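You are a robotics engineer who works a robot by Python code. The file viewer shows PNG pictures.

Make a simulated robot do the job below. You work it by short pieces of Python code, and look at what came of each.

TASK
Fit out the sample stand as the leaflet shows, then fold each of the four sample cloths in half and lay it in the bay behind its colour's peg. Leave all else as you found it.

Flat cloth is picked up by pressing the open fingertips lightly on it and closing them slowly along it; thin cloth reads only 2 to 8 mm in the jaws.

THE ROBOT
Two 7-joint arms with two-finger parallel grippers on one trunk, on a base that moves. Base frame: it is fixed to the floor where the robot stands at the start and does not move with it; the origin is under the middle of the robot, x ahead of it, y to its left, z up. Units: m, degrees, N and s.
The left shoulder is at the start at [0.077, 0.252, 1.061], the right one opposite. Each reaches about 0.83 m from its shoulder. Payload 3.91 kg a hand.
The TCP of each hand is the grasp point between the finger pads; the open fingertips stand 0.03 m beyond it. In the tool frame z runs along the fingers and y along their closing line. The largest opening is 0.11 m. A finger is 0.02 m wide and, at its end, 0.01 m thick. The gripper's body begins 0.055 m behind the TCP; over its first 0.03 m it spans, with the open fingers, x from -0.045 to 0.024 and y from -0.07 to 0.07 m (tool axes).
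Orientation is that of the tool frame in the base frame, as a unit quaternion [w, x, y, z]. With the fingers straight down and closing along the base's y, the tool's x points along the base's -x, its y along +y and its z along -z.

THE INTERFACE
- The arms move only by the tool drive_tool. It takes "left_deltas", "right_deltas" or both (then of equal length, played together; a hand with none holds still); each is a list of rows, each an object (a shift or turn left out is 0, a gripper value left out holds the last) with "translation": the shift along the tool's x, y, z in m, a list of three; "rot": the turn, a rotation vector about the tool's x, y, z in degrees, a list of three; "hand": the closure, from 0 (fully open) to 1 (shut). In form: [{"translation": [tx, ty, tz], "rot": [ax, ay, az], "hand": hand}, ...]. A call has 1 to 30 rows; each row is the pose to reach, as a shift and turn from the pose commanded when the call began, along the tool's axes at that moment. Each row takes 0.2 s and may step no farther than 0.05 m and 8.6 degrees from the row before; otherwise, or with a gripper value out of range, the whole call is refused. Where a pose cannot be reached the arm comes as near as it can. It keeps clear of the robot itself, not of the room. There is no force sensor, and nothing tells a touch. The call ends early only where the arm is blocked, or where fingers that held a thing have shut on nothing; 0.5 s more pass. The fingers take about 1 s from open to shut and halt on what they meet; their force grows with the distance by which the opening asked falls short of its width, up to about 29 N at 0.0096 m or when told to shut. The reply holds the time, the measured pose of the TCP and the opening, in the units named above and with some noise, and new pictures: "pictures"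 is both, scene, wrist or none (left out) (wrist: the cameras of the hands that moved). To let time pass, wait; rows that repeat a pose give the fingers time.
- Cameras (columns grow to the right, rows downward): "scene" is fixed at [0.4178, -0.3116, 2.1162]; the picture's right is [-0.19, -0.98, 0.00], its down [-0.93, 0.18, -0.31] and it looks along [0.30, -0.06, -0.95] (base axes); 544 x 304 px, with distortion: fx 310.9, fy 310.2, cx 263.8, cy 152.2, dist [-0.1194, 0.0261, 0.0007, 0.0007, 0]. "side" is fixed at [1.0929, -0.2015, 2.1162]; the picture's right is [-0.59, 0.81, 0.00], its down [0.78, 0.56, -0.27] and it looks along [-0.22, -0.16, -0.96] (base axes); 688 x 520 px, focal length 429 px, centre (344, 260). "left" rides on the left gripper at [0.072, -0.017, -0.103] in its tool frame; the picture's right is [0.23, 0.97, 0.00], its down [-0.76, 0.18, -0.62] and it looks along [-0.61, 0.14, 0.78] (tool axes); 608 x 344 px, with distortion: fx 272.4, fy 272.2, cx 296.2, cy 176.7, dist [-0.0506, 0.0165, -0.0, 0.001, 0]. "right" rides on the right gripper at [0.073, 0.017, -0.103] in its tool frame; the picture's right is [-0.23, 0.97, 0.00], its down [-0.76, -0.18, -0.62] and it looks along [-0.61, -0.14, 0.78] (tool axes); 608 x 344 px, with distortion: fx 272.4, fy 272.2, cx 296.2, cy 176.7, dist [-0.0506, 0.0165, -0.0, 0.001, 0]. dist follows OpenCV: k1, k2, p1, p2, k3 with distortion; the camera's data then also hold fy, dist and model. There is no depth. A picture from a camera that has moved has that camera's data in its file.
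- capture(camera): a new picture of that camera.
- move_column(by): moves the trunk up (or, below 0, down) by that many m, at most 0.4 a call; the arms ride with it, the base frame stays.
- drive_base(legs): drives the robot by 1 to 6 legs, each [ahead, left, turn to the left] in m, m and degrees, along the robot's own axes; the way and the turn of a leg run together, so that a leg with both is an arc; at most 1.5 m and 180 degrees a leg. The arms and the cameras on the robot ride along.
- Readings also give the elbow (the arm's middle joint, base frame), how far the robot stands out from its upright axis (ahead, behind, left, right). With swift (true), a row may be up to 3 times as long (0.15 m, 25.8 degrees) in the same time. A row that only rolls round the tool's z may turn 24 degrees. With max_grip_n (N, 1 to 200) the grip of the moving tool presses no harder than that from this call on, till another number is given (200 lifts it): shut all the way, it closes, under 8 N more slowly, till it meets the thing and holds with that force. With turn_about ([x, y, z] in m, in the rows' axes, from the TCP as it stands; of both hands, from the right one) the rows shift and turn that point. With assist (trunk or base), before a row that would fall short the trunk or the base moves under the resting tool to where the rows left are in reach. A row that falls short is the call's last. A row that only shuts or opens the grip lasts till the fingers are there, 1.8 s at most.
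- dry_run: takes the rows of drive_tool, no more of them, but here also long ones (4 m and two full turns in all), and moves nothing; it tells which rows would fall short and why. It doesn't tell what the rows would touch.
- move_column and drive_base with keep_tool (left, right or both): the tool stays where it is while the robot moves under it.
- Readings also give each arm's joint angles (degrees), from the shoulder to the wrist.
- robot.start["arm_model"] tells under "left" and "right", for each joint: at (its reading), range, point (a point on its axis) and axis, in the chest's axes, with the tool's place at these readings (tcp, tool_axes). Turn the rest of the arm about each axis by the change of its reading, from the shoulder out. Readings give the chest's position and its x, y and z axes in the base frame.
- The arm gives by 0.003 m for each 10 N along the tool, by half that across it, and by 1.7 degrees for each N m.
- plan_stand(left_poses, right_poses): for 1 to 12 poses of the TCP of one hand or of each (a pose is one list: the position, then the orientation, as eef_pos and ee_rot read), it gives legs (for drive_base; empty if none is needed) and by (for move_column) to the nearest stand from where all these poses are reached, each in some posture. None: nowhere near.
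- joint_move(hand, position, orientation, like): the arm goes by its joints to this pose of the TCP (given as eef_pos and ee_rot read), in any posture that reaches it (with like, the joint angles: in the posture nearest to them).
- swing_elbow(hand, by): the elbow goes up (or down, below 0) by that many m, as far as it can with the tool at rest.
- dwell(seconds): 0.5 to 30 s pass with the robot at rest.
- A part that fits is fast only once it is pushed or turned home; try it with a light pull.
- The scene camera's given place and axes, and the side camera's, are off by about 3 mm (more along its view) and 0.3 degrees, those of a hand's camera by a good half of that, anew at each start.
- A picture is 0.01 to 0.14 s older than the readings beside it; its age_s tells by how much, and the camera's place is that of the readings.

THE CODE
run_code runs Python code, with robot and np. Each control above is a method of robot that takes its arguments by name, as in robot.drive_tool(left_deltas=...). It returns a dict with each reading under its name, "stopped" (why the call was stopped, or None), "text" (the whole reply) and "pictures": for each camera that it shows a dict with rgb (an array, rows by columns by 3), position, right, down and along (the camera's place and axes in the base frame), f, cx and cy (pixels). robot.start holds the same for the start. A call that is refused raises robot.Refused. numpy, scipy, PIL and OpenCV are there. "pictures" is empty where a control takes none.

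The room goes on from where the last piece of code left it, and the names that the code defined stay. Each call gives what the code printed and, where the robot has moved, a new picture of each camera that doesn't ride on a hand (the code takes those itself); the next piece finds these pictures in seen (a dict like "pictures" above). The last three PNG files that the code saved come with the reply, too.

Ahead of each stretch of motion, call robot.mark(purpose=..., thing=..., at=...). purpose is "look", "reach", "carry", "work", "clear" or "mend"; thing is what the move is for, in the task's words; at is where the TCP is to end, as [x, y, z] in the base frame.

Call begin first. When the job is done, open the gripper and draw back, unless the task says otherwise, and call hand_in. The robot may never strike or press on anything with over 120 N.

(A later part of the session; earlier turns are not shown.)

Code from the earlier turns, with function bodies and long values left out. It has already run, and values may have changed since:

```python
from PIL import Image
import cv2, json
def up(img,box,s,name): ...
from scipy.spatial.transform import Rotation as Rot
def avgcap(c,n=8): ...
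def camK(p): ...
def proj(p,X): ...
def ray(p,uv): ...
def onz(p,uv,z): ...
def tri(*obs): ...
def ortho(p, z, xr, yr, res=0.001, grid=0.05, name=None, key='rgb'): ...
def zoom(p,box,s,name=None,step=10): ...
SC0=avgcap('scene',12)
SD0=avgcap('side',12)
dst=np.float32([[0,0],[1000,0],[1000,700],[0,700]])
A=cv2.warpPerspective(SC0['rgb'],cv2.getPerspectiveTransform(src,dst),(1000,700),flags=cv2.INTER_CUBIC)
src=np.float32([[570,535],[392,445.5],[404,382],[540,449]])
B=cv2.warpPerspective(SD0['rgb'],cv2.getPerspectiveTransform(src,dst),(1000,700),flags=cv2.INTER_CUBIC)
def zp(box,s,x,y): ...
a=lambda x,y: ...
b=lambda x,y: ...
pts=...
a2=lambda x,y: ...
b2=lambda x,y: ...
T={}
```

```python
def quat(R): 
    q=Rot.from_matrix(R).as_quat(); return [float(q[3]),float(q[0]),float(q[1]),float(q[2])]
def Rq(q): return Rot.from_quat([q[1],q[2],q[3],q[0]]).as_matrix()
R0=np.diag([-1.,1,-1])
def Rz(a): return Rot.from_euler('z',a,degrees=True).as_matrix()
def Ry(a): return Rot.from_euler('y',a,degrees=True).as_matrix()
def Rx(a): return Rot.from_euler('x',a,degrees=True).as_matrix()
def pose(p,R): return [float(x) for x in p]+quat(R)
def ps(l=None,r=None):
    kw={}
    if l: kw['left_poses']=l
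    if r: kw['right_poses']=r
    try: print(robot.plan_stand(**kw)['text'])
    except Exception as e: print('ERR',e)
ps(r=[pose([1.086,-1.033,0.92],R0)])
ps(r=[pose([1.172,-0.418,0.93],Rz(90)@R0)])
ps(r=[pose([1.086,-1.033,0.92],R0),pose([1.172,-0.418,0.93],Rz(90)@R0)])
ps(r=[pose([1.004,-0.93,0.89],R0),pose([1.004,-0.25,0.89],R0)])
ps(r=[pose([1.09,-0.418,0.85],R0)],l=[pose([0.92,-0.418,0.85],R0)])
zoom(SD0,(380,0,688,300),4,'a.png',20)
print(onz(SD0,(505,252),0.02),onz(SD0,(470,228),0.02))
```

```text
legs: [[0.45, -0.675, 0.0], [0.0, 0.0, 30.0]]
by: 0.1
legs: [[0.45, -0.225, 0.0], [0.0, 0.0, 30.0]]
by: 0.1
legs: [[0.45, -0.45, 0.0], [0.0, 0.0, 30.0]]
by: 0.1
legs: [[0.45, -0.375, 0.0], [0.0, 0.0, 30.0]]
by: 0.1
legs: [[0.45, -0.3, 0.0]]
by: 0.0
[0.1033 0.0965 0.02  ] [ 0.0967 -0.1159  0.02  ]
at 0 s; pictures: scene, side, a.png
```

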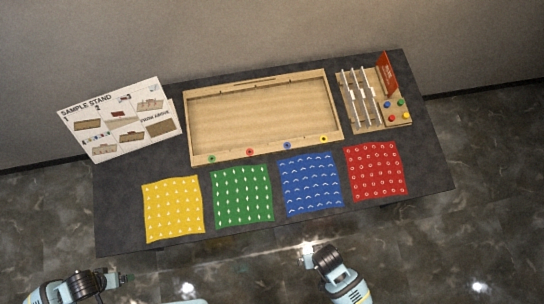

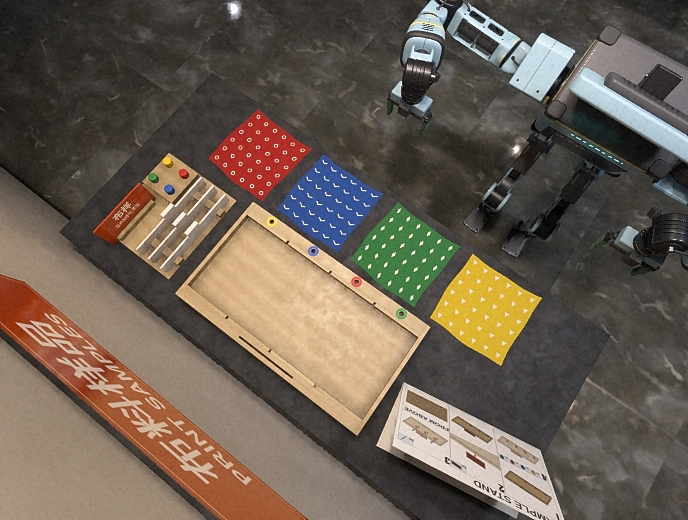

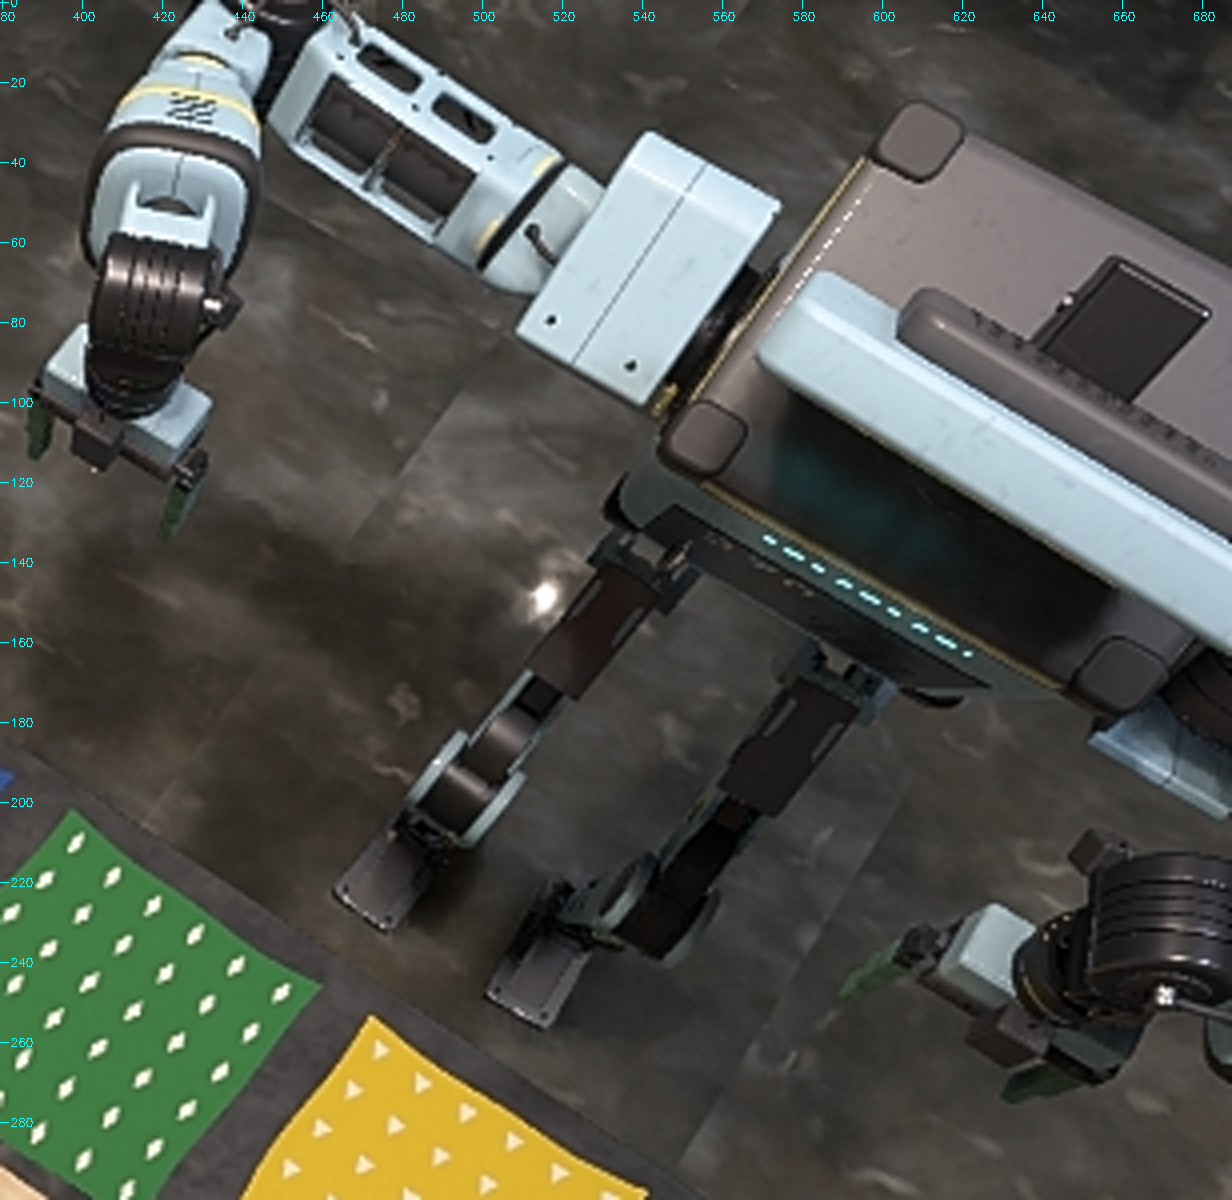

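```python
def ony(p,uv,y):
    c,d=ray(p,uv); return c+d*(y-c[1])/d[1]
z4=lambda x,y: zp((380,0),4,x,y)
def sym(u,v):
    c,d=ray(SD0,u); M=np.diag([1,-1,1.]); c2,d2=ray(SD0,v); c2=M@c2; d2=M@d2
    t=np.linalg.lstsq(np.stack([d,-d2],1),c2-c,rcond=None)[0]; return c+t[0]*d, c2+t[1]*d2
print('top front',sym(z4(705,438),z4(1120,675)))
print('top front edge',sym(z4(700,483),z4(1060,690)))
print('lights',sym(z4(765,538),z4(968,655)))
print('disp low',sym(z4(650,530),z4(985,688)))
print('hip',sym(z4(635,555),z4(830,665)))
print('knee',sym(z4(455,800),z4(655,935)))
print('toe',sym(z4(360,912),z4(517,1012)))
print('head',sym(z4(757,355),z4(1232,650)))
AM=robot.start['arm_model']
def fk(side,q):
    m=AM[side]; Rm=np.eye(3); t=np.zeros(3); pts=[]
    for i in range(7):
        ax=np.array(m['axis'][i]); ax/=np.linalg.norm(ax); pt=np.array(m['point'][i])
        pts.append(Rm@pt+t)
        Ri=Rot.from_rotvec(ax*np.radians(q[i]-m['at'][i])).as_matrix()
        t=Rm@(pt-Ri@pt)+t; Rm=Rm@Ri
    return Rm@np.array(m['tcp'])+t, Rm@np.array(m['tool_axes']).T, np.array(pts)
C0=np.array(robot.start['chest position']); CA0=np.array(robot.start['chest axes']).T
for s in ('left','right'):
    p,R,pts=fk(s,robot.start[s+'_joint angles']); print(C0+CA0@p, (CA0@R).round(3), C0+pts@CA0.T)
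```

```text
top front (array([ 0.19  , -0.1506,  1.1132]), array([ 0.1898, -0.1506,  1.1134]))
top front edge (array([ 0.1938, -0.1346,  1.0799]), array([ 0.1934, -0.1346,  1.0802]))
lights (array([ 0.1959, -0.0767,  1.0682]), array([ 0.1956, -0.0767,  1.0684]))
disp low (array([ 0.1167, -0.1361,  0.9211]), array([ 0.0994, -0.1348,  0.9353]))
hip (array([-0.1774, -0.1123,  0.5176]), array([-0.1804, -0.1123,  0.52  ]))
knee (array([ 0.1413, -0.121 ,  0.4606]), array([ 0.1483, -0.1209,  0.4566]))
toe (array([ 0.0803, -0.1181, -0.0127]), array([ 0.0791, -0.1181, -0.0121]))
head (array([ 0.2258, -0.1587,  1.2303]), array([ 0.2346, -0.1583,  1.2217]))
[0.4145 0.2064 1.0286] [[-1.    -0.006  0.003]
 [-0.007  1.    -0.003]
 [-0.003 -0.003 -1.   ]] [[0.0774 0.182  1.0606]
 [0.0774 0.252  1.0606]
 [0.1361 0.328  1.0881]
 [0.2937 0.4856 1.1622]
 [0.3495 0.4034 1.1884]
 [0.4139 0.207  1.2186]
 [0.4141 0.2068 1.1635]]
[ 0.3615 -0.494   0.9792] [[-1.    -0.005 -0.005]
 [-0.005  1.     0.003]
 [ 0.005  0.003 -1.   ]] [[ 0.0774 -0.182   1.0606]
 [ 0.0774 -0.252   1.0606]
 [ 0.0681 -0.351   1.0699]
 [ 0.0752 -0.5838  1.1   ]
 [ 0.174  -0.574   1.1263]
 [ 0.3624 -0.4946  1.1691]
 [ 0.3622 -0.4945  1.1141]]
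at 0 s; pictures: none, as the robot has not moved
```

```python
for x in (0.95,1.0,1.05,1.1,1.15,1.2,1.25,1.3,1.4,1.5):
    print(x); ps(r=[pose([x,-0.418,0.90],R0)])
print('both')
for x in (1.0,1.05,1.1,1.15,1.2,1.3):
    print(x); ps(r=[pose([x,-0.65,0.87],R0)],l=[pose([x,-0.15,0.87],R0)])
```

```text
0.95
legs: [[0.375, -0.075, 0.0]]
by: 0.0
1.0
legs: [[0.45, 0.0, 0.0]]
by: 0.0
1.05
legs: [[0.45, -0.15, 0.0]]
by: 0.0
1.1
legs: [[0.525, -0.15, 0.0]]
by: 0.1
1.15
legs: [[0.45, -0.225, 0.0], [0.0, 0.0, 30.0]]
by: 0.1
1.2
legs: [[0.45, -0.225, 0.0], [0.0, 0.0, 30.0]]
by: 0.1
1.25
legs: None
by: None
1.3
legs: None
by: None
1.4
legs: None
by: None
1.5
legs: None
by: None
both
1.0
legs: [[0.45, -0.225, 0.0]]
by: 0.0
1.05
legs: [[0.525, -0.225, 0.0]]
by: 0.1
1.1
legs: [[0.525, -0.225, 0.0]]
by: 0.1
1.15
legs: [[0.525, -0.225, 0.0]]
by: 0.1
1.2
legs: None
by: None
1.3
legs: None
by: None
at 0 s; pictures: scene, side
```

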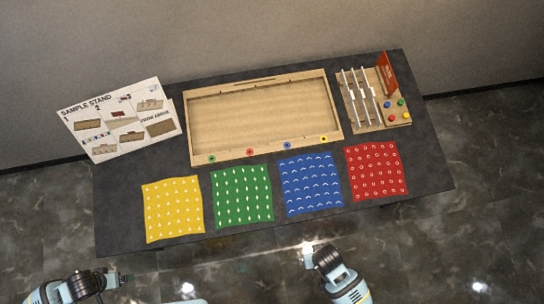

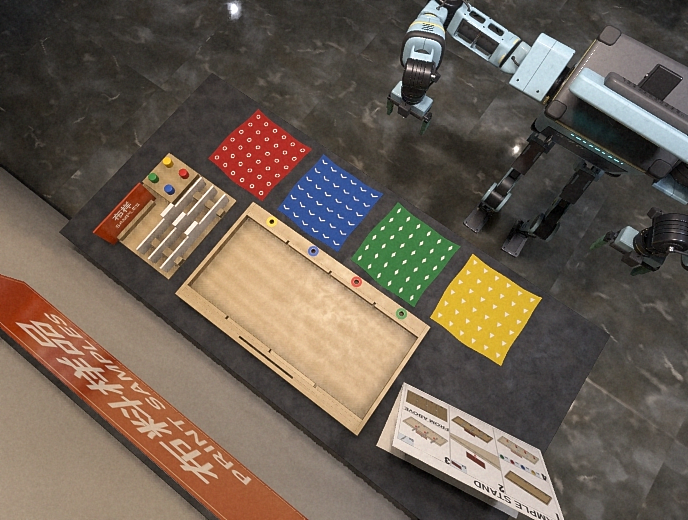

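```python
robot.mark(purpose='reach',thing='sign board',at=[1.086,-1.033,0.93])
S=robot.move_column(by=0.1)
print(S['text'])
```

```text
clock: 1.9
left_eef_pos: [0.4144, 0.2063, 1.1275]
left_ee_rot: [0.002, -0.004, 1.0, -0.002]
left_finger_gap: 0.11
left_joint angles: [116.2, 44.5, -63.2, 115.9, 104.2, -114.2, 75.1]
left_elbow: [0.313, 0.466, 1.1843]
right_eef_pos: [0.3614, -0.4941, 1.078]
right_ee_rot: [-0.003, -0.002, 1.0, 0.002]
right_finger_gap: 0.11
right_joint angles: [58.2, 91.7, -16.0, 113.0, -81.1, 106.1, -156.7]
right_elbow: [0.0802, -0.585, 1.1799]
trunk travel left (down, up): [-0.423, 0.091]
robot x, y, heading: [-0.0009, 0.0022, 0.0]
stands out: [0.46, 0.28, 0.54, 0.65]
chest position: [0.0394, -0.0, 1.1703]
chest axes: [[0.9115, 0.0001, -0.4114], [0.0, 1.0, 0.0001], [0.4114, 0.0, 0.9115]]
at 2 s; pictures: scene, side
```

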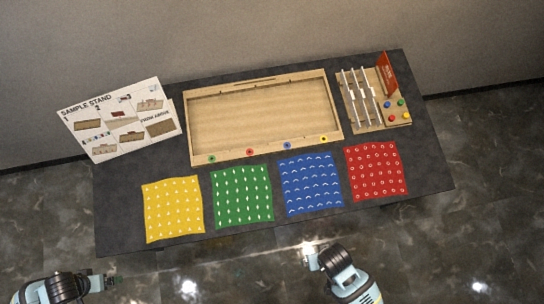

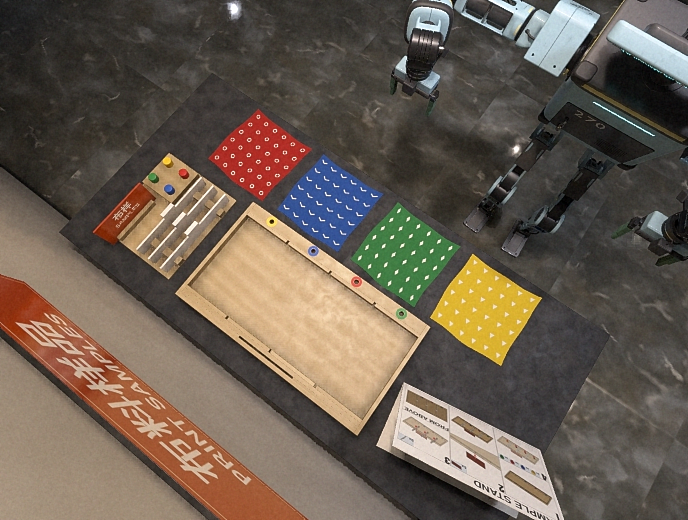

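```python
from scipy.optimize import least_squares
def chest(S): return np.array(S['chest position']), np.array(S['chest axes']).T
CH_rel=(np.array([0.0394,0,1.1703]), np.array(S['chest axes']).T)
def chest_at(x,y,h,rel=None):
    c,A=rel or CH_rel
    return np.array([x,y,0])+Rz(h)@c, Rz(h)@A
def ik(side,ch,p,R,q0,w=0.002):
    c,A=ch; pl=A.T@(np.array(p)-c); Rl=A.T@R
    rg=np.array(AM[side]['range']); q0=np.clip(np.array(q0,float),rg[:,0]+.01,rg[:,1]-.01)
    def f(q):
        pp,RR,_=fk(side,q)
        return np.concatenate([(pp-pl)*10,Rot.from_matrix(RR@Rl.T).as_rotvec()*2,w*np.radians(q-q0)])
    r=least_squares(f,q0,bounds=(rg[:,0],rg[:,1]),x_scale=50,max_nfev=60)
    pp,RR,pts=fk(side,r.x)
    return r.x, np.linalg.norm(pp-pl), np.degrees(np.linalg.norm(Rot.from_matrix(RR@Rl.T).as_rotvec())), c+pts@A.T
def Y(a): return Rz(a)@R0
tg=[('sign',[1.086,-1.033,0.915],180),('signup',[1.086,-1.033,1.0],180),('slotup',[1.172,-0.418,1.0],270),('slot',[1.172,-0.418,0.92],270),
('d3',[1.004,-0.93,0.89],180),('n1',[1.005,-0.254,0.89],180),('n3',[1.005,-0.582,0.89],180),('pG',[0.944,-1.064,0.87],180),('hG',[0.839,-0.17,0.88],225),('hY',[0.837,-0.66,0.88],180)]
for st in [(0.45,-0.45,30),(0.45,-0.47,30),(0.49,-0.46,20),(0.525,-0.42,0)]:
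    print(st); ch=chest_at(*st); q=np.array(S['right_joint angles']); q[6]+=180
    for n,p,yw in tg:
        q,e,er,pts=ik('right',ch,p,Y(yw),q); print('  ',n,q.round(0),round(e,4),round(er,2),'elbow',pts[3].round(2))
```

```text
(0.45, -0.45, 30)
   sign [ 45.  95. -46.  49. -70.  75. -17.] 0.0 0.0 elbow [ 0.81 -0.92  1.18]
   signup [ 44. 100. -36.  50. -73.  85. -16.] 0.0 0.0 elbow [ 0.8  -0.92  1.21]
   slotup [ 105.   33.  -62.   58. -109.  104.  -40.] 0.0 0.0 elbow [ 0.96 -0.63  1.13]
   slot [  97.   33.  -64.   57. -111.   96.  -40.] 0.0 0.0 elbow [ 0.95 -0.63  1.09]
   d3 [ 79. 110. -83.  93. -79.  63.  11.] 0.0 0.0 elbow [ 0.73 -0.95  1.22]
   n1 [105.  20. -90.  74. -98.  85.  84.] 0.0 0.0 elbow [ 0.95 -0.56  1.11]
   n3 [103.  76. -91. 116. -98.  80.  71.] 0.0 0.0 elbow [ 0.88 -0.86  1.14]
   pG [ 110.  118. -108.   76.  -83.   70.  -13.] 0.0 0.0 elbow [ 0.67 -0.97  1.16]
   hG [ 120.    0. -114.   82.  -80.   67.   63.] 0.0 0.0 elbow [ 0.9  -0.45  1.19]
   hY [  41.  103.  -48.  144. -105.   62.   80.] 0.0138 3.55 elbow [ 0.8  -0.92  1.22]
(0.45, -0.47, 30)
   sign [ 48.  97. -49.  55. -69.  73. -12.] 0.0 0.0 elbow [ 0.8  -0.94  1.19]
   signup [ 47. 102. -40.  56. -71.  83. -12.] 0.0 0.0 elbow [ 0.79 -0.94  1.22]
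   slotup [ 107.   30.  -66.   54. -107.  102.  -39.] 0.0 0.0 elbow [ 0.96 -0.63  1.13]
   slot [ 100.   30.  -68.   53. -109.   94.  -40.] 0.0 0.0 elbow [ 0.95 -0.63  1.1 ]
   d3 [ 86. 110. -87.  96. -83.  66.  15.] 0.0 0.0 elbow [ 0.72 -0.98  1.2 ]
   n1 [106.  16. -91.  69. -96.  84.  83.] 0.0 0.0 elbow [ 0.94 -0.55  1.12]
   n3 [104.  72. -93. 115. -98.  80.  73.] 0.0 0.0 elbow [ 0.89 -0.86  1.14]
   pG [ 111.  119. -107.   81.  -85.   70.   -9.] 0.0 0.0 elbow [ 0.66 -0.99  1.16]
   hG [ 120.   -4. -115.   76.  -77.   67.   61.] 0.0 0.0 elbow [ 0.89 -0.45  1.18]
   hY [  15.  103.  -22.  144. -105.   62.   85.] 0.0143 3.68 elbow [ 0.82 -0.92  1.22]
(0.49, -0.46, 20)
   sign [ 48.  84. -25.  61. -94.  86.  -6.] 0.0 0.0 elbow [ 0.78 -0.97  1.13]
   signup [  59.   85.  -21.   62. -100.  100.   -6.] 0.0 0.0 elbow [ 0.79 -0.97  1.14]
   slotup [ 103.   15.  -54.   52. -120.  107.  -41.] 0.0 0.0 elbow [ 0.96 -0.63  1.11]
   slot [  96.   15.  -56.   51. -122.  100.  -42.] 0.0 0.0 elbow [ 0.95 -0.63  1.07]
   d3 [  15.   51.   36.  100. -128.  115.    6.] 0.0 0.0 elbow [ 0.72 -0.93  0.97]
   n1 [  86.   -3.  -56.   65. -132.  105.   73.] 0.0 0.0 elbow [ 0.9  -0.54  1.02]
   n3 [  63.   49.  -40.  115. -116.  108.   67.] 0.0 0.0 elbow [ 0.87 -0.84  1.  ]
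   pG [ -10.   55.   55.   86. -120.  102.  -12.] 0.0 0.0 elbow [ 0.65 -0.98  1.01]
   hG [  84.  -16.  -69.   71. -129.  104.   51.] 0.0 0.0 elbow [ 0.85 -0.47  1.01]
   hY [  24.   61.  -14.  144. -114.  107.   75.] 0.0162 4.18 elbow [ 0.76 -0.94  0.99]
(0.525, -0.42, 0)
   sign [  92.   51.  -46.   40. -119.   95.  -18.] 0.0 0.0 elbow [ 0.8  -0.92  1.09]
   signup [ 101.   51.  -47.   41. -121.  104.  -17.] 0.0 0.0 elbow [ 0.81 -0.92  1.13]
   slotup [ 113.  -17.  -57.   15. -123.   97.  -60.] 0.0 0.0 elbow [ 0.89 -0.55  1.17]
   slot [ 107.  -19.  -62.   11. -121.   88.  -62.] 0.0006 0.16 elbow [ 0.89 -0.54  1.13]
   d3 [ 102.   31.  -10.    2. -164.  101.  -31.] 0.0744 19.91 elbow [ 0.87 -0.84  1.13]
   n1 [  86.  -23.  -61.   53. -136.  102.   64.] 0.0 0.0 elbow [ 0.85 -0.52  1.04]
   n3 [  74.   29.  -51.  105. -122.  112.   57.] 0.0 0.0 elbow [ 0.83 -0.81  0.98]
   pG [  40.   64.   -1.   76. -118.   98.  -13.] 0.0 0.0 elbow [ 0.65 -0.97  1.03]
   hG [  94.  -23.  -90.   76. -110.   88.   54.] 0.0192 5.2 elbow [ 0.86 -0.51  1.06]
   hY [  95.   63.  -91.  141. -109.   86.   79.] 0.0 0.0 elbow [ 0.75 -0.95  1.1 ]
at 2 s; pictures: none, as the robot has not moved
```

```python
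def leg_to(S,x,y,h):
    x0,y0,h0=S['robot x, y, heading']; d=Rz(-h0)[:2,:2]@np.array([x-x0,y-y0]); th=np.radians(h-h0)
    V=np.eye(2) if abs(th)<1e-4 else np.array([[np.sin(th)/th,-(1-np.cos(th))/th],[(1-np.cos(th))/th,np.sin(th)/th]])
    a=np.linalg.solve(V,d); return [float(a[0]),float(a[1]),float(h-h0)]
L=leg_to(S,0.445,-0.455,30); print(L)
S=robot.drive_base(legs=[L]); print(S['text'])
for c in ('left','right'):
    p=avgcap(c,4); zoom(p,(0,0,608,344),2,c+'.png',50)
    globals()['W_'+c+'0']=p
```

```text
[0.3159712980655199, -0.563442974555154, 30.0]
clock: 7.4
left_eef_pos: [0.6999, -0.0708, 1.1281]
left_ee_rot: [0.003, -0.265, 0.964, -0.001]
left_finger_gap: 0.11
left_joint angles: [116.3, 44.6, -63.3, 115.8, 104.3, -114.2, 75.1]
left_elbow: [0.481, 0.1019, 1.1839]
right_eef_pos: [1.0071, -0.703, 1.0796]
right_ee_rot: [-0.002, -0.263, 0.965, 0.001]
right_finger_gap: 0.11
right_joint angles: [58.3, 91.7, -15.9, 113.0, -81.0, 106.2, -156.6]
right_elbow: [0.811, -0.9229, 1.1802]
trunk travel left (down, up): [-0.423, 0.091]
robot x, y, heading: [0.4444, -0.4611, 30.3]
stands out: [0.46, 0.28, 0.54, 0.65]
chest position: [0.4797, -0.4383, 1.1703]
chest axes: [[0.7874, 0.4594, -0.4111], [-0.5041, 0.8637, -0.0004], [0.3548, 0.2075, 0.9116]]
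at 7 s; pictures: scene, side, left.png, right.png
```

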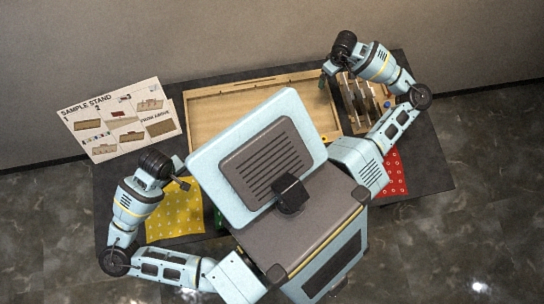

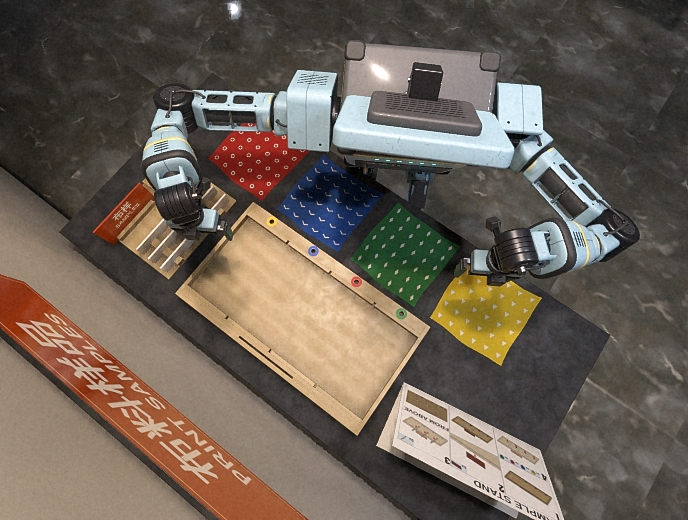

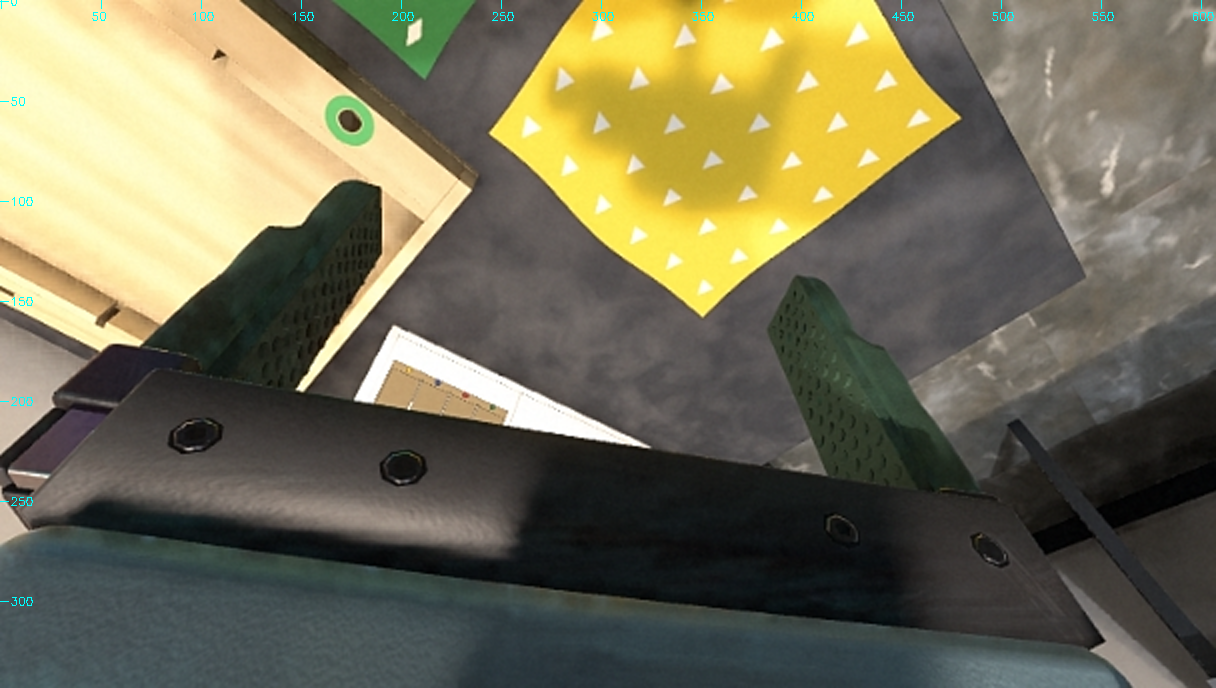

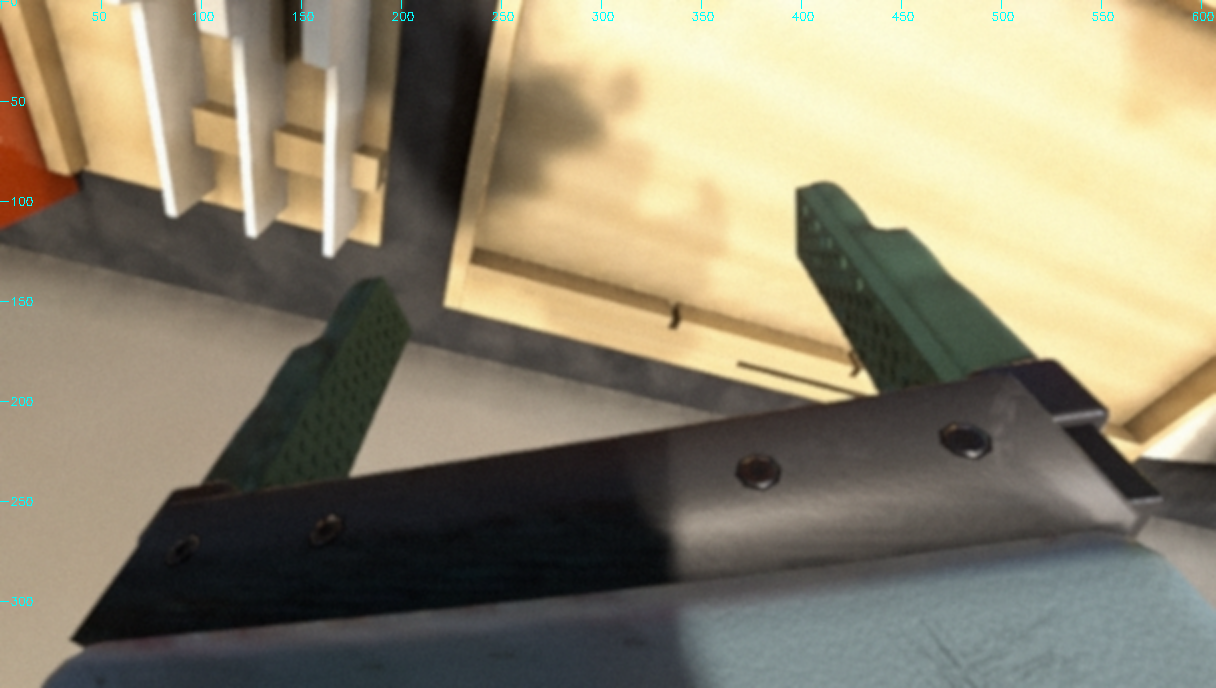

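```python
zoom(W_left0,(0,0,260,220),5,'a.png',20)
zoom(W_right0,(60,0,460,220),3.5,'b.png',20)
ortho(SD0,0.812,(0.48,1.27),(-1.2,0.3),res=0.001,name='c.png')
```

```text
at 7 s; pictures: a.png, b.png, c.png
```

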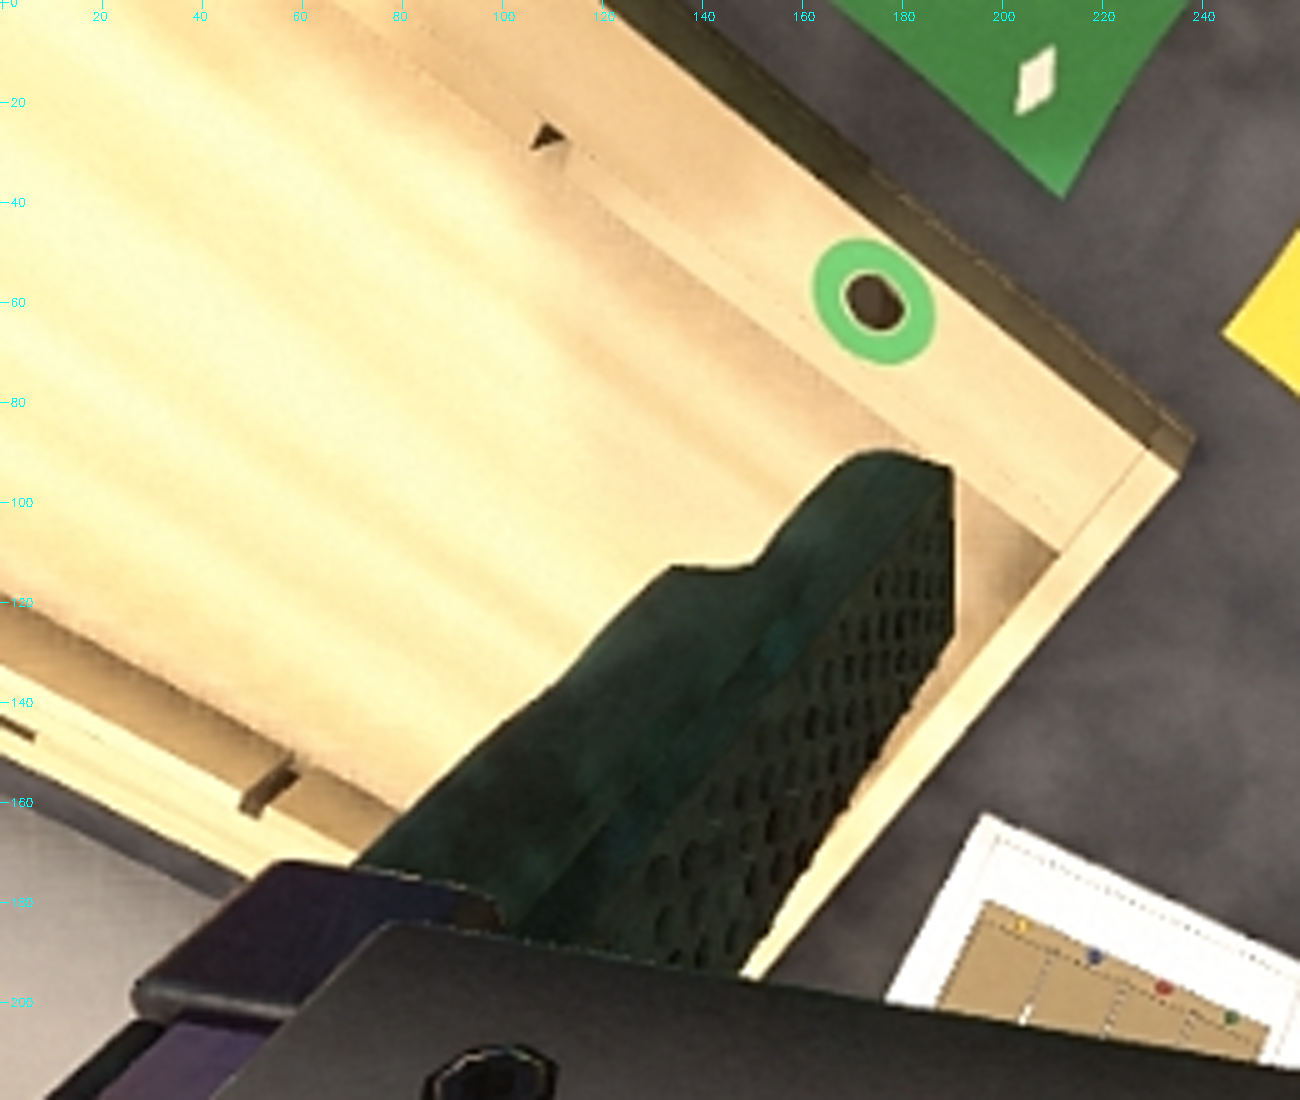

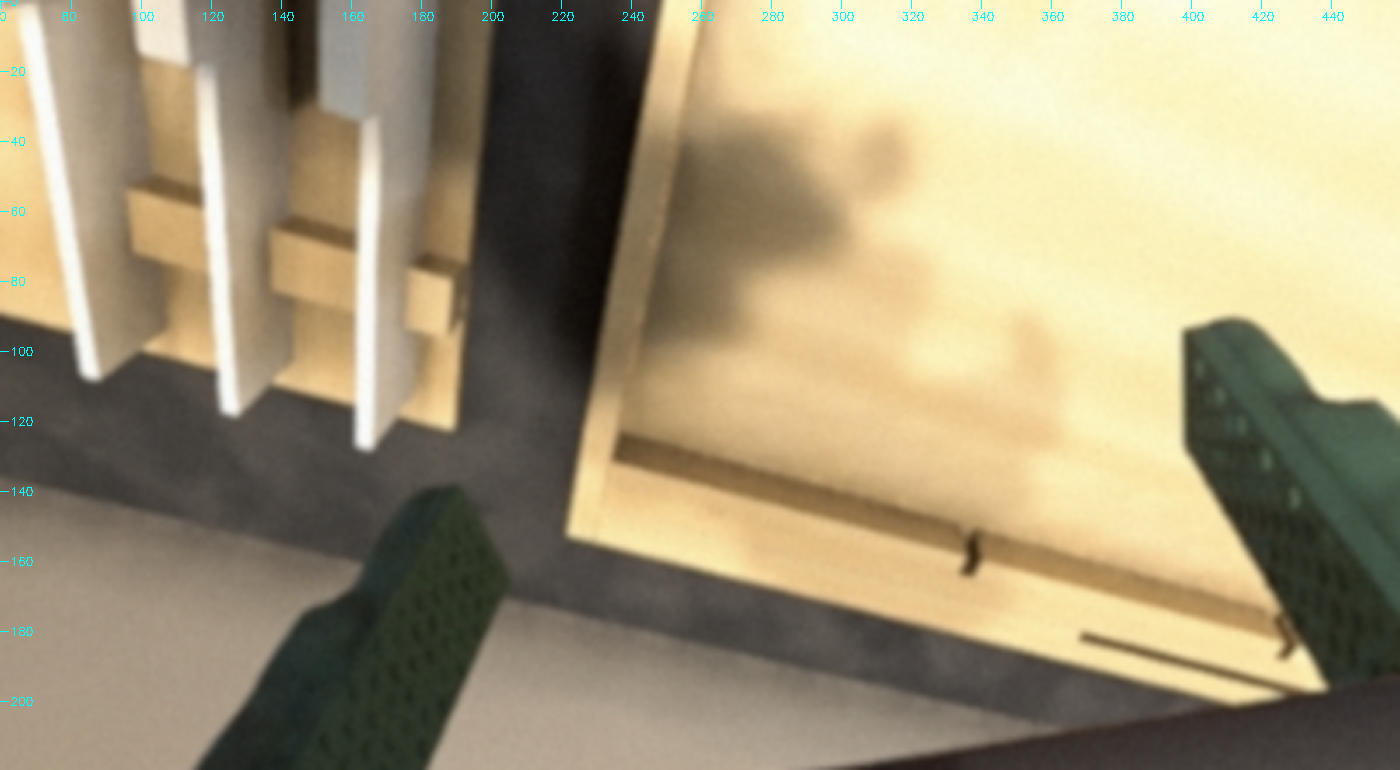

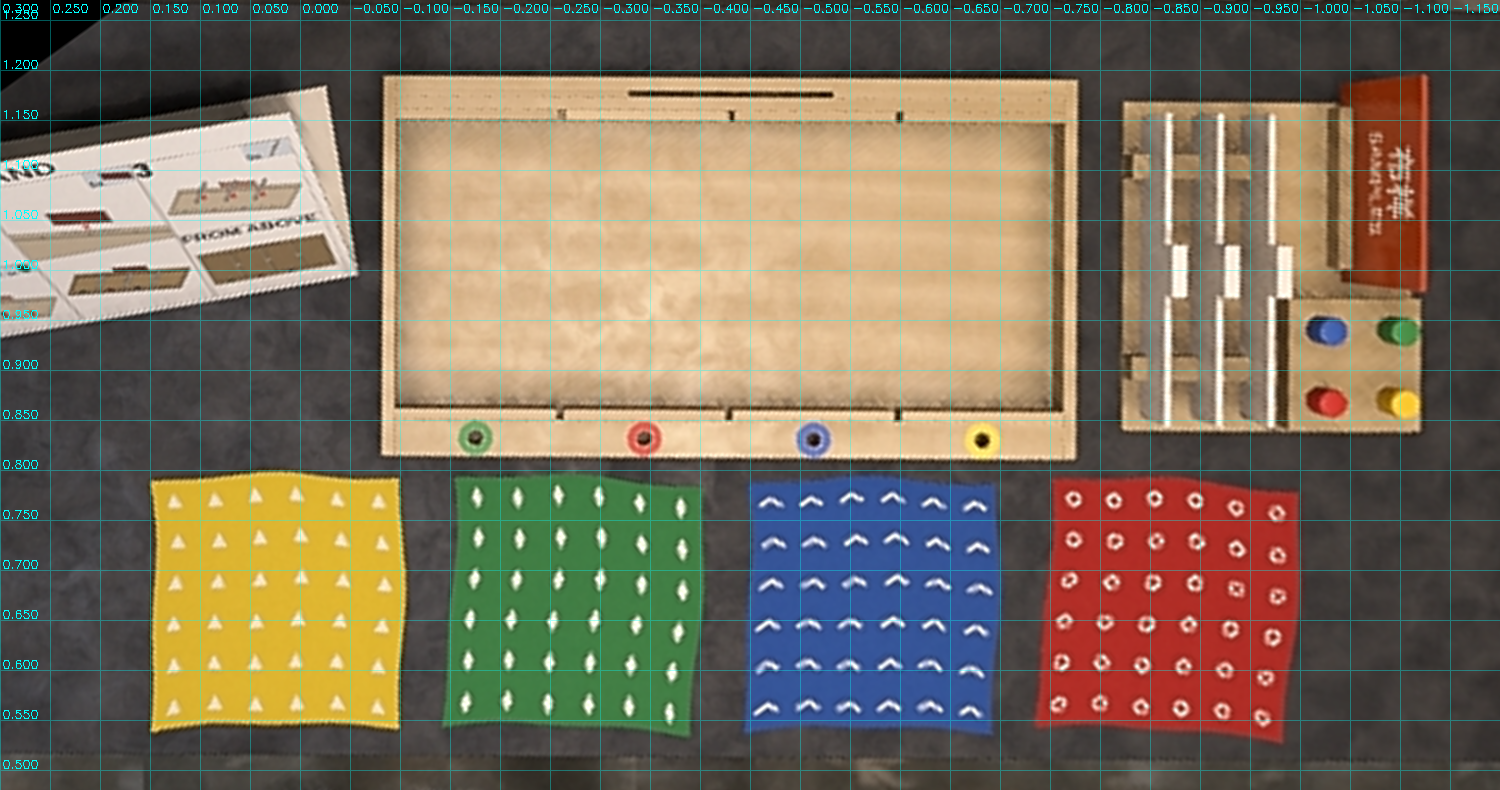

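```python
def avgcap(c,n=8):
    ps_=[robot.capture(camera=c)['pictures'][c] for i in range(n)]
    p=dict(ps_[-1]); m=np.mean([q['rgb'].astype(np.float32) for q in ps_],0)
    p['rgb']=np.clip(m+.5,0,255).astype(np.uint8); p['f32']=m
    for k in ('position','right','down','along'): p[k]=np.mean([q[k] for q in ps_],0)
    p['sd']=np.std([q['position'] for q in ps_],0); p['cam']=c
    return p
WL0=avgcap('left',10); WR0=avgcap('right',10); print(WL0['sd'],WR0['sd'])
SC0['cam']='scene'; SD0['cam']='side'
from scipy import ndimage as ndi
def dots_in(p,z,xr,yr,chan):
    res=0.001
    im=ortho(p,z,xr,yr,res=res,grid=0,key='f32')[...,chan]
    g=ndi.gaussian_filter(im,4)-ndi.gaussian_filter(im,14)
    mx=(g==ndi.maximum_filter(g,25))&(g>6)
    out=[]
    for r,c in zip(*np.nonzero(mx)):
        rr,cc=float(r),float(c); ok=True
        for it in range(4):
            r0,c0=int(round(rr)),int(round(cc))
            if r0<16 or c0<16 or r0>im.shape[0]-17 or c0>im.shape[1]-17: ok=False;break
            w=im[r0-16:r0+17,c0-16:c0+17]; yy,xx=np.mgrid[-16:17,-16:17]; m=yy**2+xx**2<=16**2
            bg=np.percentile(w[m],30); w=np.clip(w-bg-0.1*(w[m].max()-bg),0,None)*m
            rr=r0+(w*yy).sum()/w.sum(); cc=c0+(w*xx).sum()/w.sum()
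        if ok: out.append([xr[1]-rr*res,yr[1]-cc*res,z])
    return np.array(out)
OBS=[]  # (picname, point, uv, sigma)
PIC={'SC0':SC0,'SD0':SD0,'WL0':WL0,'WR0':WR0}
regs={'y':((-0.105,0.165),2),'g':((-0.41,-0.13),2),'b':((-0.71,-0.43),0),'r':((-1.0,-0.72),2)}
DOT={}
for k,(yr,ch) in regs.items():
    A=dots_in(SD0,0.812,(0.525,0.80),yr,ch); B=dots_in(SC0,0.812,(0.525,0.80),yr,ch); n=0
    for i,X in enumerate(A):
        d=np.linalg.norm(B-X,axis=1); j=d.argmin()
        if d[j]<0.02:
            nm='dot%s%d'%(k,i); DOT[nm]=X; n+=1
            OBS+= [('SD0',nm,proj(SD0,X)[0],0.25),('SC0',nm,proj(SC0,B[j])[0],0.25)]
    print(k,len(A),len(B),n)
    if k=='y':
        Cc=dots_in(WL0,0.812,(0.525,0.80),yr,ch); n=0
        for X in Cc:
            uv=proj(WL0,X)[0]
            if uv[1]<30 or uv[1]>160: continue
            d=np.linalg.norm(A-X,axis=1); j=d.argmin()
            if d[j]<0.02 and 'doty%d'%j in DOT: OBS.append(('WL0','doty%d'%j,uv,0.7)); n+=1
        print('left',n)
for k,(u,v) in pts.items() if isinstance(pts,dict) else []: pass
a=lambda x,y: zp((175,60),8,x,y); b=lambda x,y: zp((170,195),5,x,y)
PT={'holeG':(a(294,789),b(1157,594)),'holeR':(a(597,735),b(932,434)),'holeB':(a(896,682),b(716,280)),'holeY':(a(1189,630),b(508,133)),
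'cFR':(a(1356,631),b(416,33)),'cBR':(a(1191,65),b(26,492)),'cBL':(a(59,249),b(937,1204)),
'slotL':(a(470,204),b(614,914)),'slotR':(a(806,149),b(345,708)),
'pegY':(a2(864,748),b2(607,148)),'pegR':(a2(721,776),b2(720,229)),'pegG':(a2(813,617),b2(505,257)),'pegB':(a2(676,640),b2(617,339)),
'signTopFar':(a2(645,100),b2(93,648)),'signTopNear':(a2(786,468),b2(421,299)),'signBotNear':(a2(688,582),b2(532,408)),'signBotFar':(a2(553,240),b2(238,735)),
'tab1':(a2(326,549),b2(778,616)),'tab2':(a2(428,533),b2(692,553)),'tab3':(a2(531,517),b2(608,491)),
'd1far':(a2(222,291),b2(563,900)),'d1near':(a2(403,869),b2(1018,379)),'d2far':(a2(321,277),b2(479,832)),'d2near':(a2(507,852),b2(934,318)),'d3far':(a2(419,261),b2(396,769)),'d3near':(a2(613,835),b2(851,259)),
'trayFL':(a2(150,330),b2(621,977))}
for k,(u,v) in PT.items():
    s=0.2 if k[:4] in('hole','tab1','tab2','tab3') else 0.4
    OBS+=[('SC0',k,np.array(u),s),('SD0',k,np.array(v),s)]
l5=lambda x,y: np.array(zp((0,0),5,x,y)); r35=lambda x,y: np.array(zp((60,0),3.5,x,y))
OBS+=[('WL0','holeG',l5(874,301),0.4),('WL0','cFL',l5(1180,477),0.5),('SD0','cFL',np.array(b(1303,661)),0.4),('WL0','slotL',l5(36,737),0.6),
('WL0','iFL',l5(1060,555),0.5),('SD0','iFL',np.array(b(1241,713)),0.4),
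('WR0','cBR',r35(565,537),0.5),('WR0','slotR',r35(1080,636),0.6),('WR0','d1far',r35(365,451),0.6),('WR0','d2far',r35(230,416),0.6),('WR0','d3far',r35(90,381),0.6),('WR0','trayFL',r35(457,433),0.6)]
def corr(p,d):
    K,D,R,c=camK(p); q=dict(p)
    R2=Rot.from_rotvec(d[3:6]).as_matrix()@R   # correction in camera axes
    q['position']=c+R.T@d[:3]; q['right'],q['down'],q['along']=R2
    return q
def plane_of(n):
    if n.startswith('dot'): return 0
    if n[:4] in('hole','slot') or n in('cFL','cFR','cBR','cBL','iFL','iFR','iBR','iBL') or n[:2] in ('nF','nB'): return 1
    return None
from scipy.sparse import lil_matrix
def bundle(verbose=True,arm_sig=0.002):
    global CAL,XYZ,PICc,ZP,PERIM
    names=sorted({o[1] for o in OBS}); cams=['scene','side','left','right']; hp=[k for k in PIC if PIC[k]['cam'] in('left','right')]
    ni={n:i for i,n in enumerate(names)}
    X0=[]
    for n in names:
        ob=[(PIC[o[0]],o[2]) for o in OBS if o[1]==n]
        X0.append(tri(*ob)[0] if len(ob)>1 else onz(ob[0][0],ob[0][1],0.85))
    o1=24; o2=o1+6*len(hp); o3=o2+2
    x0=np.concatenate([np.zeros(o2),[0.812,0.85],np.ravel(X0)])
    by={k:[o for o in OBS if o[0]==k] for k in PIC}
    pl=[(ni[n],plane_of(n)) for n in names if plane_of(n) is not None]; pli=np.array([q[0] for q in pl]); plk=np.array([q[1] for q in pl])
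    def pics(x):
        out={}
        for k,p in PIC.items():
            i=cams.index(p['cam']); d=x[6*i:6*i+6].copy()
            if k in hp: j=hp.index(k); d=d+x[o1+6*j:o1+6*j+6]
            out[k]=corr(p,d)
        return out
    def f(x):
        X=x[o3:].reshape(-1,3); r=[]; pc=pics(x)
        for k,ob in by.items():
            if not ob: continue
            r.append(((proj(pc[k],X[[ni[o[1]] for o in ob]])-np.array([o[2] for o in ob]))/np.array([o[3] for o in ob])[:,None]).ravel())
        r.append((X[pli,2]-x[o2+plk])/0.0005)
        sf=np.array([.003,.003,.005]+[np.radians(.3)]*3)
        r.append(x[:24]/np.concatenate([sf,sf,sf*.55,sf*.55]))
        r.append(x[o1:o2]/np.tile([arm_sig]*3+[np.radians(.2)]*3,len(hp)))
        return np.concatenate(r)
    res=least_squares(f,x0,loss='soft_l1',f_scale=2.0,x_scale=0.001,max_nfev=30)
    x=res.x; CAL={c:x[6*i:6*i+6] for i,c in enumerate(cams)}; XYZ={n:x[o3:].reshape(-1,3)[ni[n]] for n in names}; PICc=pics(x); ZP=x[o2:o3]
    PERIM={k:x[o1+6*j:o1+6*j+6] for j,k in enumerate(hp)}
    if verbose:
        for c,d in list(CAL.items())+list(PERIM.items()): print(c,(d[:3]*1000).round(1),np.degrees(d[3:]).round(2))
        print('planes',ZP,'cost',res.cost,len(res.fun))
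        for n in names:
            if not n.startswith('dot'): print(n,XYZ[n],[(o[0],(proj(PICc[o[0]],XYZ[n])[0]-o[2]).round(1).tolist()) for o in OBS if o[1]==n])
bundle()
```

```text
[0. 0. 0.] [0. 0. 0.]
y 36 36 36
left 26
g 36 36 36
b 36 37 36
r 37 36 36
scene [ 3.5 -1.4 -0.2] [ 0.15 -0.29  0.01]
side [1.4 0.6 0.3] [ 0.03 -0.03 -0.  ]
left [ 0.5 -0.5  0.8] [-0.07  0.07 -0.05]
right [ 0.2  0.7 -0.2] [ 0.06 -0.01 -0.05]
WL0 [ 0.7 -0.8  0.4] [-0.11  0.11 -0.08]
WR0 [ 0.3  1.  -0.1] [ 0.09 -0.02 -0.07]
planes [0.8015 0.8376] cost 21.389954894579198 951
cBL [ 1.1921 -0.0829  0.8376] [('SC0', [0.1, 0.0]), ('SD0', [0.1, 0.1])]
cBR [ 1.1877 -0.7639  0.8376] [('SC0', [-0.1, 0.0]), ('SD0', [-0.3, -0.1]), ('WR0', [0.2, -0.1])]
cFL [ 0.8204 -0.081   0.8376] [('WL0', [0.0, -0.0]), ('SD0', [-0.0, 0.0])]
cFR [ 0.8163 -0.7612  0.8376] [('SC0', [0.0, 0.2]), ('SD0', [-0.1, 0.1])]
d1far [ 1.1548 -0.8412  0.8593] [('SC0', [-0.2, -0.1]), ('SD0', [-0.1, -0.1]), ('WR0', [0.0, -0.1])]
d1near [ 0.8522 -0.8398  0.8583] [('SC0', [-0.0, 0.0]), ('SD0', [-0.0, -0.0])]
d2far [ 1.1534 -0.8905  0.8605] [('SC0', [-0.1, -0.1]), ('SD0', [-0.0, -0.0]), ('WR0', [-0.0, -0.0])]
d2near [ 0.8516 -0.8896  0.8588] [('SC0', [0.2, -0.1]), ('SD0', [0.1, 0.1])]
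d3far [ 1.1535 -0.9402  0.8603] [('SC0', [-0.1, 0.1]), ('SD0', [-0.1, -0.1]), ('WR0', [0.1, -0.0])]
d3near [ 0.8511 -0.9408  0.8573] [('SC0', [0.1, -0.1]), ('SD0', [0.1, 0.1])]
holeB [ 0.8358 -0.5047  0.8376] [('SC0', [0.1, 0.1]), ('SD0', [0.0, 0.1])]
holeG [ 0.8377 -0.1734  0.8375] [('SC0', [0.1, 0.1]), ('SD0', [-0.0, -0.0]), ('WL0', [-0.0, 0.3])]
holeR [ 0.837  -0.339   0.8376] [('SC0', [0.0, 0.1]), ('SD0', [-0.0, 0.1])]
holeY [ 0.8351 -0.6703  0.8376] [('SC0', [0.1, 0.0]), ('SD0', [0.0, 0.1])]
iFL [ 0.8668 -0.0935  0.8375] [('WL0', [-0.2, 0.0]), ('SD0', [0.2, -0.1])]
pegB [ 0.9429 -1.0065  0.8484] [('SC0', [0.2, -0.1]), ('SD0', [0.1, 0.1])]
pegG [ 0.9426 -1.0758  0.8493] [('SC0', [0.2, -0.1]), ('SD0', [0.1, 0.1])]
pegR [ 0.8733 -1.0055  0.8479] [('SC0', [0.2, -0.1]), ('SD0', [0.1, 0.1])]
pegY [ 0.8734 -1.0752  0.8503] [('SC0', [-0.0, 0.0]), ('SD0', [-0.0, -0.0])]
signBotFar [ 1.1865 -1.041   0.8061] [('SC0', [0.1, -0.1]), ('SD0', [0.1, 0.0])]
signBotNear [ 0.988  -1.0426  0.807 ] [('SC0', [-0.3, 0.1]), ('SD0', [-0.2, -0.1])]
signTopFar [ 1.1862 -1.045   0.9203] [('SC0', [-0.3, 0.2]), ('SD0', [-0.2, -0.1])]
signTopNear [ 0.987  -1.0455  0.9178] [('SC0', [-0.3, 0.2]), ('SD0', [-0.2, -0.1])]
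slotL [ 1.1742 -0.323   0.8376] [('SC0', [-0.2, -0.0]), ('SD0', [0.1, 0.2]), ('WL0', [-0.2, -0.3])]
slotR [ 1.1735 -0.5241  0.8375] [('SC0', [-0.1, -0.1]), ('SD0', [0.1, -0.3]), ('WR0', [0.0, 0.3])]
tab1 [ 1.0035 -0.843   0.8769] [('SC0', [-0.1, 0.0]), ('SD0', [-0.1, -0.0])]
tab2 [ 1.0035 -0.8929  0.8767] [('SC0', [0.0, -0.0]), ('SD0', [0.0, 0.0])]
tab3 [ 1.0033 -0.9431  0.8761] [('SC0', [-0.0, 0.0]), ('SD0', [-0.0, -0.0])]
trayFL [ 1.1683 -0.8208  0.8088] [('SC0', [-0.1, 0.0]), ('SD0', [0.2, 0.1]), ('WR0', [-0.3, 0.1])]
at 7 s; pictures: none, as the robot has not moved
```

```python
from scipy.spatial.transform import Slerp
CMD={}
def meas(side,S_=None):
    S_=S_ or S; return np.array(S_[side+'_eef_pos']),Rq(S_[side+'_ee_rot'])
def sync(side=None):
    for s in ([side] if side else ['left','right']): CMD[s]=meas(s)
sync()
GAP={'left':0.11,'right':0.11}
def h_of(g): return float(np.clip(1-g/0.11,0,1))
def ang(Ra,Rb): return np.degrees(np.linalg.norm(Rot.from_matrix(Ra.T@Rb).as_rotvec()))
def dense(p0,Rr0,wps,blend=0.03,N=60):
    # wps: list of (p,R); polyline with rounded corners -> dense samples
    P=[np.array(p0,float)]+[np.array(w[0],float) for w in wps]; Rs=[Rr0]+[w[1] for w in wps]
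    n=len(P)-1; sl=Slerp(np.arange(n+1),Rot.from_matrix(np.array(Rs)))
    lin=lambda u: P[min(int(u),n-1)]+(u-min(int(u),n-1))*(P[min(int(u),n-1)+1]-P[min(int(u),n-1)])
    us=np.linspace(0,n,n*N+1); out=[]
    for u in us:
        k=int(round(u)); p=lin(u)
        if 0<k<n and blend>0:
            la=np.linalg.norm(P[k]-P[k-1]); lb=np.linalg.norm(P[k+1]-P[k])
            fa=min(0.5,blend/max(la,1e-6)); fb=min(0.5,blend/max(lb,1e-6))
            if k-fa<u<k+fb:
                t=0.5*(u-(k-fa))/fa if u<k else 0.5+0.5*(u-k)/fb
                p=(1-t)**2*lin(k-fa)+2*t*(1-t)*P[k]+t*t*lin(k+fb)
        out.append(p)
    return np.array(out),sl(us),us
def plan(side,wps,v=0.04,w=8.0,blend=0.03,n=None,ease=True):
    p0,Rr0=CMD[side]; Pd,Rd,us=dense(p0,Rr0,wps,blend)
    dl=np.linalg.norm(np.diff(Pd,axis=0),axis=1)/v; da=np.degrees((Rd[:-1].inv()*Rd[1:]).magnitude())/w
    s=np.concatenate([[0],np.cumsum(np.maximum(dl,da)+1e-9)]); L=s[-1]
    if n is None: n=max(1,int(np.ceil(L+(1.0 if ease and L>1.2 else 0)-1e-3)))
    wts=np.ones(n)
    if ease and n>2: wts[0]=wts[-1]=0.5
    t=np.cumsum(wts)/wts.sum()*L
    u=np.interp(t,s,np.arange(len(s))); sl=Slerp(np.arange(len(s)),Rd)
    return [(np.array([np.interp(x,np.arange(len(s)),Pd[:,k]) for k in range(3)]),sl(min(x,len(s)-1)).as_matrix()) for x in u]
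def rows_of(side,poses,gaps=None,base=None):
    p0,Rr0=base or CMD[side]; rows=[]; prev=np.zeros(3)
    for i,(p,R) in enumerate(poses):
        rv=Rot.from_matrix(Rr0.T@R).as_rotvec(); a_=np.linalg.norm(rv)
        if a_>1e-6:
            alt=rv*(1-2*np.pi/a_)
            if np.linalg.norm(alt-prev)<np.linalg.norm(rv-prev): rv=alt
        prev=rv
        r={'translation':[float(x) for x in Rr0.T@(p-p0)],'rot':[float(x) for x in np.degrees(rv)]}
        if gaps is not None and gaps[i] is not None: r['hand']=h_of(gaps[i])
        rows.append(r)
    return rows
def report(sides):
    for s in sides:
        p,R=meas(s); print(s,'t=%.1f'%S['clock'],'pos',p,'err mm',((p-CMD[s][0])*1000).round(1),'rot err',np.degrees(Rot.from_matrix(R@CMD[s][1].T).as_rotvec()).round(2),'gap',S[s+'_finger_gap'],'q',np.round(S[s+'_joint angles']).astype(int).tolist())
    if S['stopped']: print('STOPPED',S['stopped'],S['text'])
def run(right=None,left=None,rg=None,lg=None,dry=False,quiet=False,**kw):
    global S
    seq={k:v for k,v in (('right',right),('left',left)) if v}; gp={'right':rg,'left':lg}
    n=max(len(v) for v in seq.values())
    for k in seq:
        seq[k]=list(seq[k])+[seq[k][-1]]*(n-len(seq[k]))
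        if gp[k] is not None:
            if np.isscalar(gp[k]): gp[k]=[gp[k]]*n
            gp[k]=list(gp[k])+[gp[k][-1]]*(n-len(gp[k]))
    if dry:
        idx=np.unique(np.round(np.linspace(0,n-1,min(n,30))).astype(int))
        r=robot.dry_run(**{k+'_deltas':rows_of(k,[v[i] for i in idx]) for k,v in seq.items()}); print(n,'rows:',r['text']); return r
    for i in range(0,n,30):
        args={k+'_deltas':rows_of(k,v[i:i+30],None if gp[k] is None else gp[k][i:i+30]) for k,v in seq.items()}
        S=robot.drive_tool(**args,**kw)
        for k,v in seq.items(): CMD[k]=v[min(i+29,n-1)]
        if S['stopped']: break
    if not quiet or S['stopped']: report(seq)
    return S
path=plan('right',[([1.04,-0.87,1.06],Y(-75)),([1.0866,-1.0445,1.0],Y(-180))],w=8.4,blend=0.1)
print(len(path)); run(right=path,dry=True)
```

```text
27
27 rows: every row is in reach
at 7 s; pictures: scene, side
```

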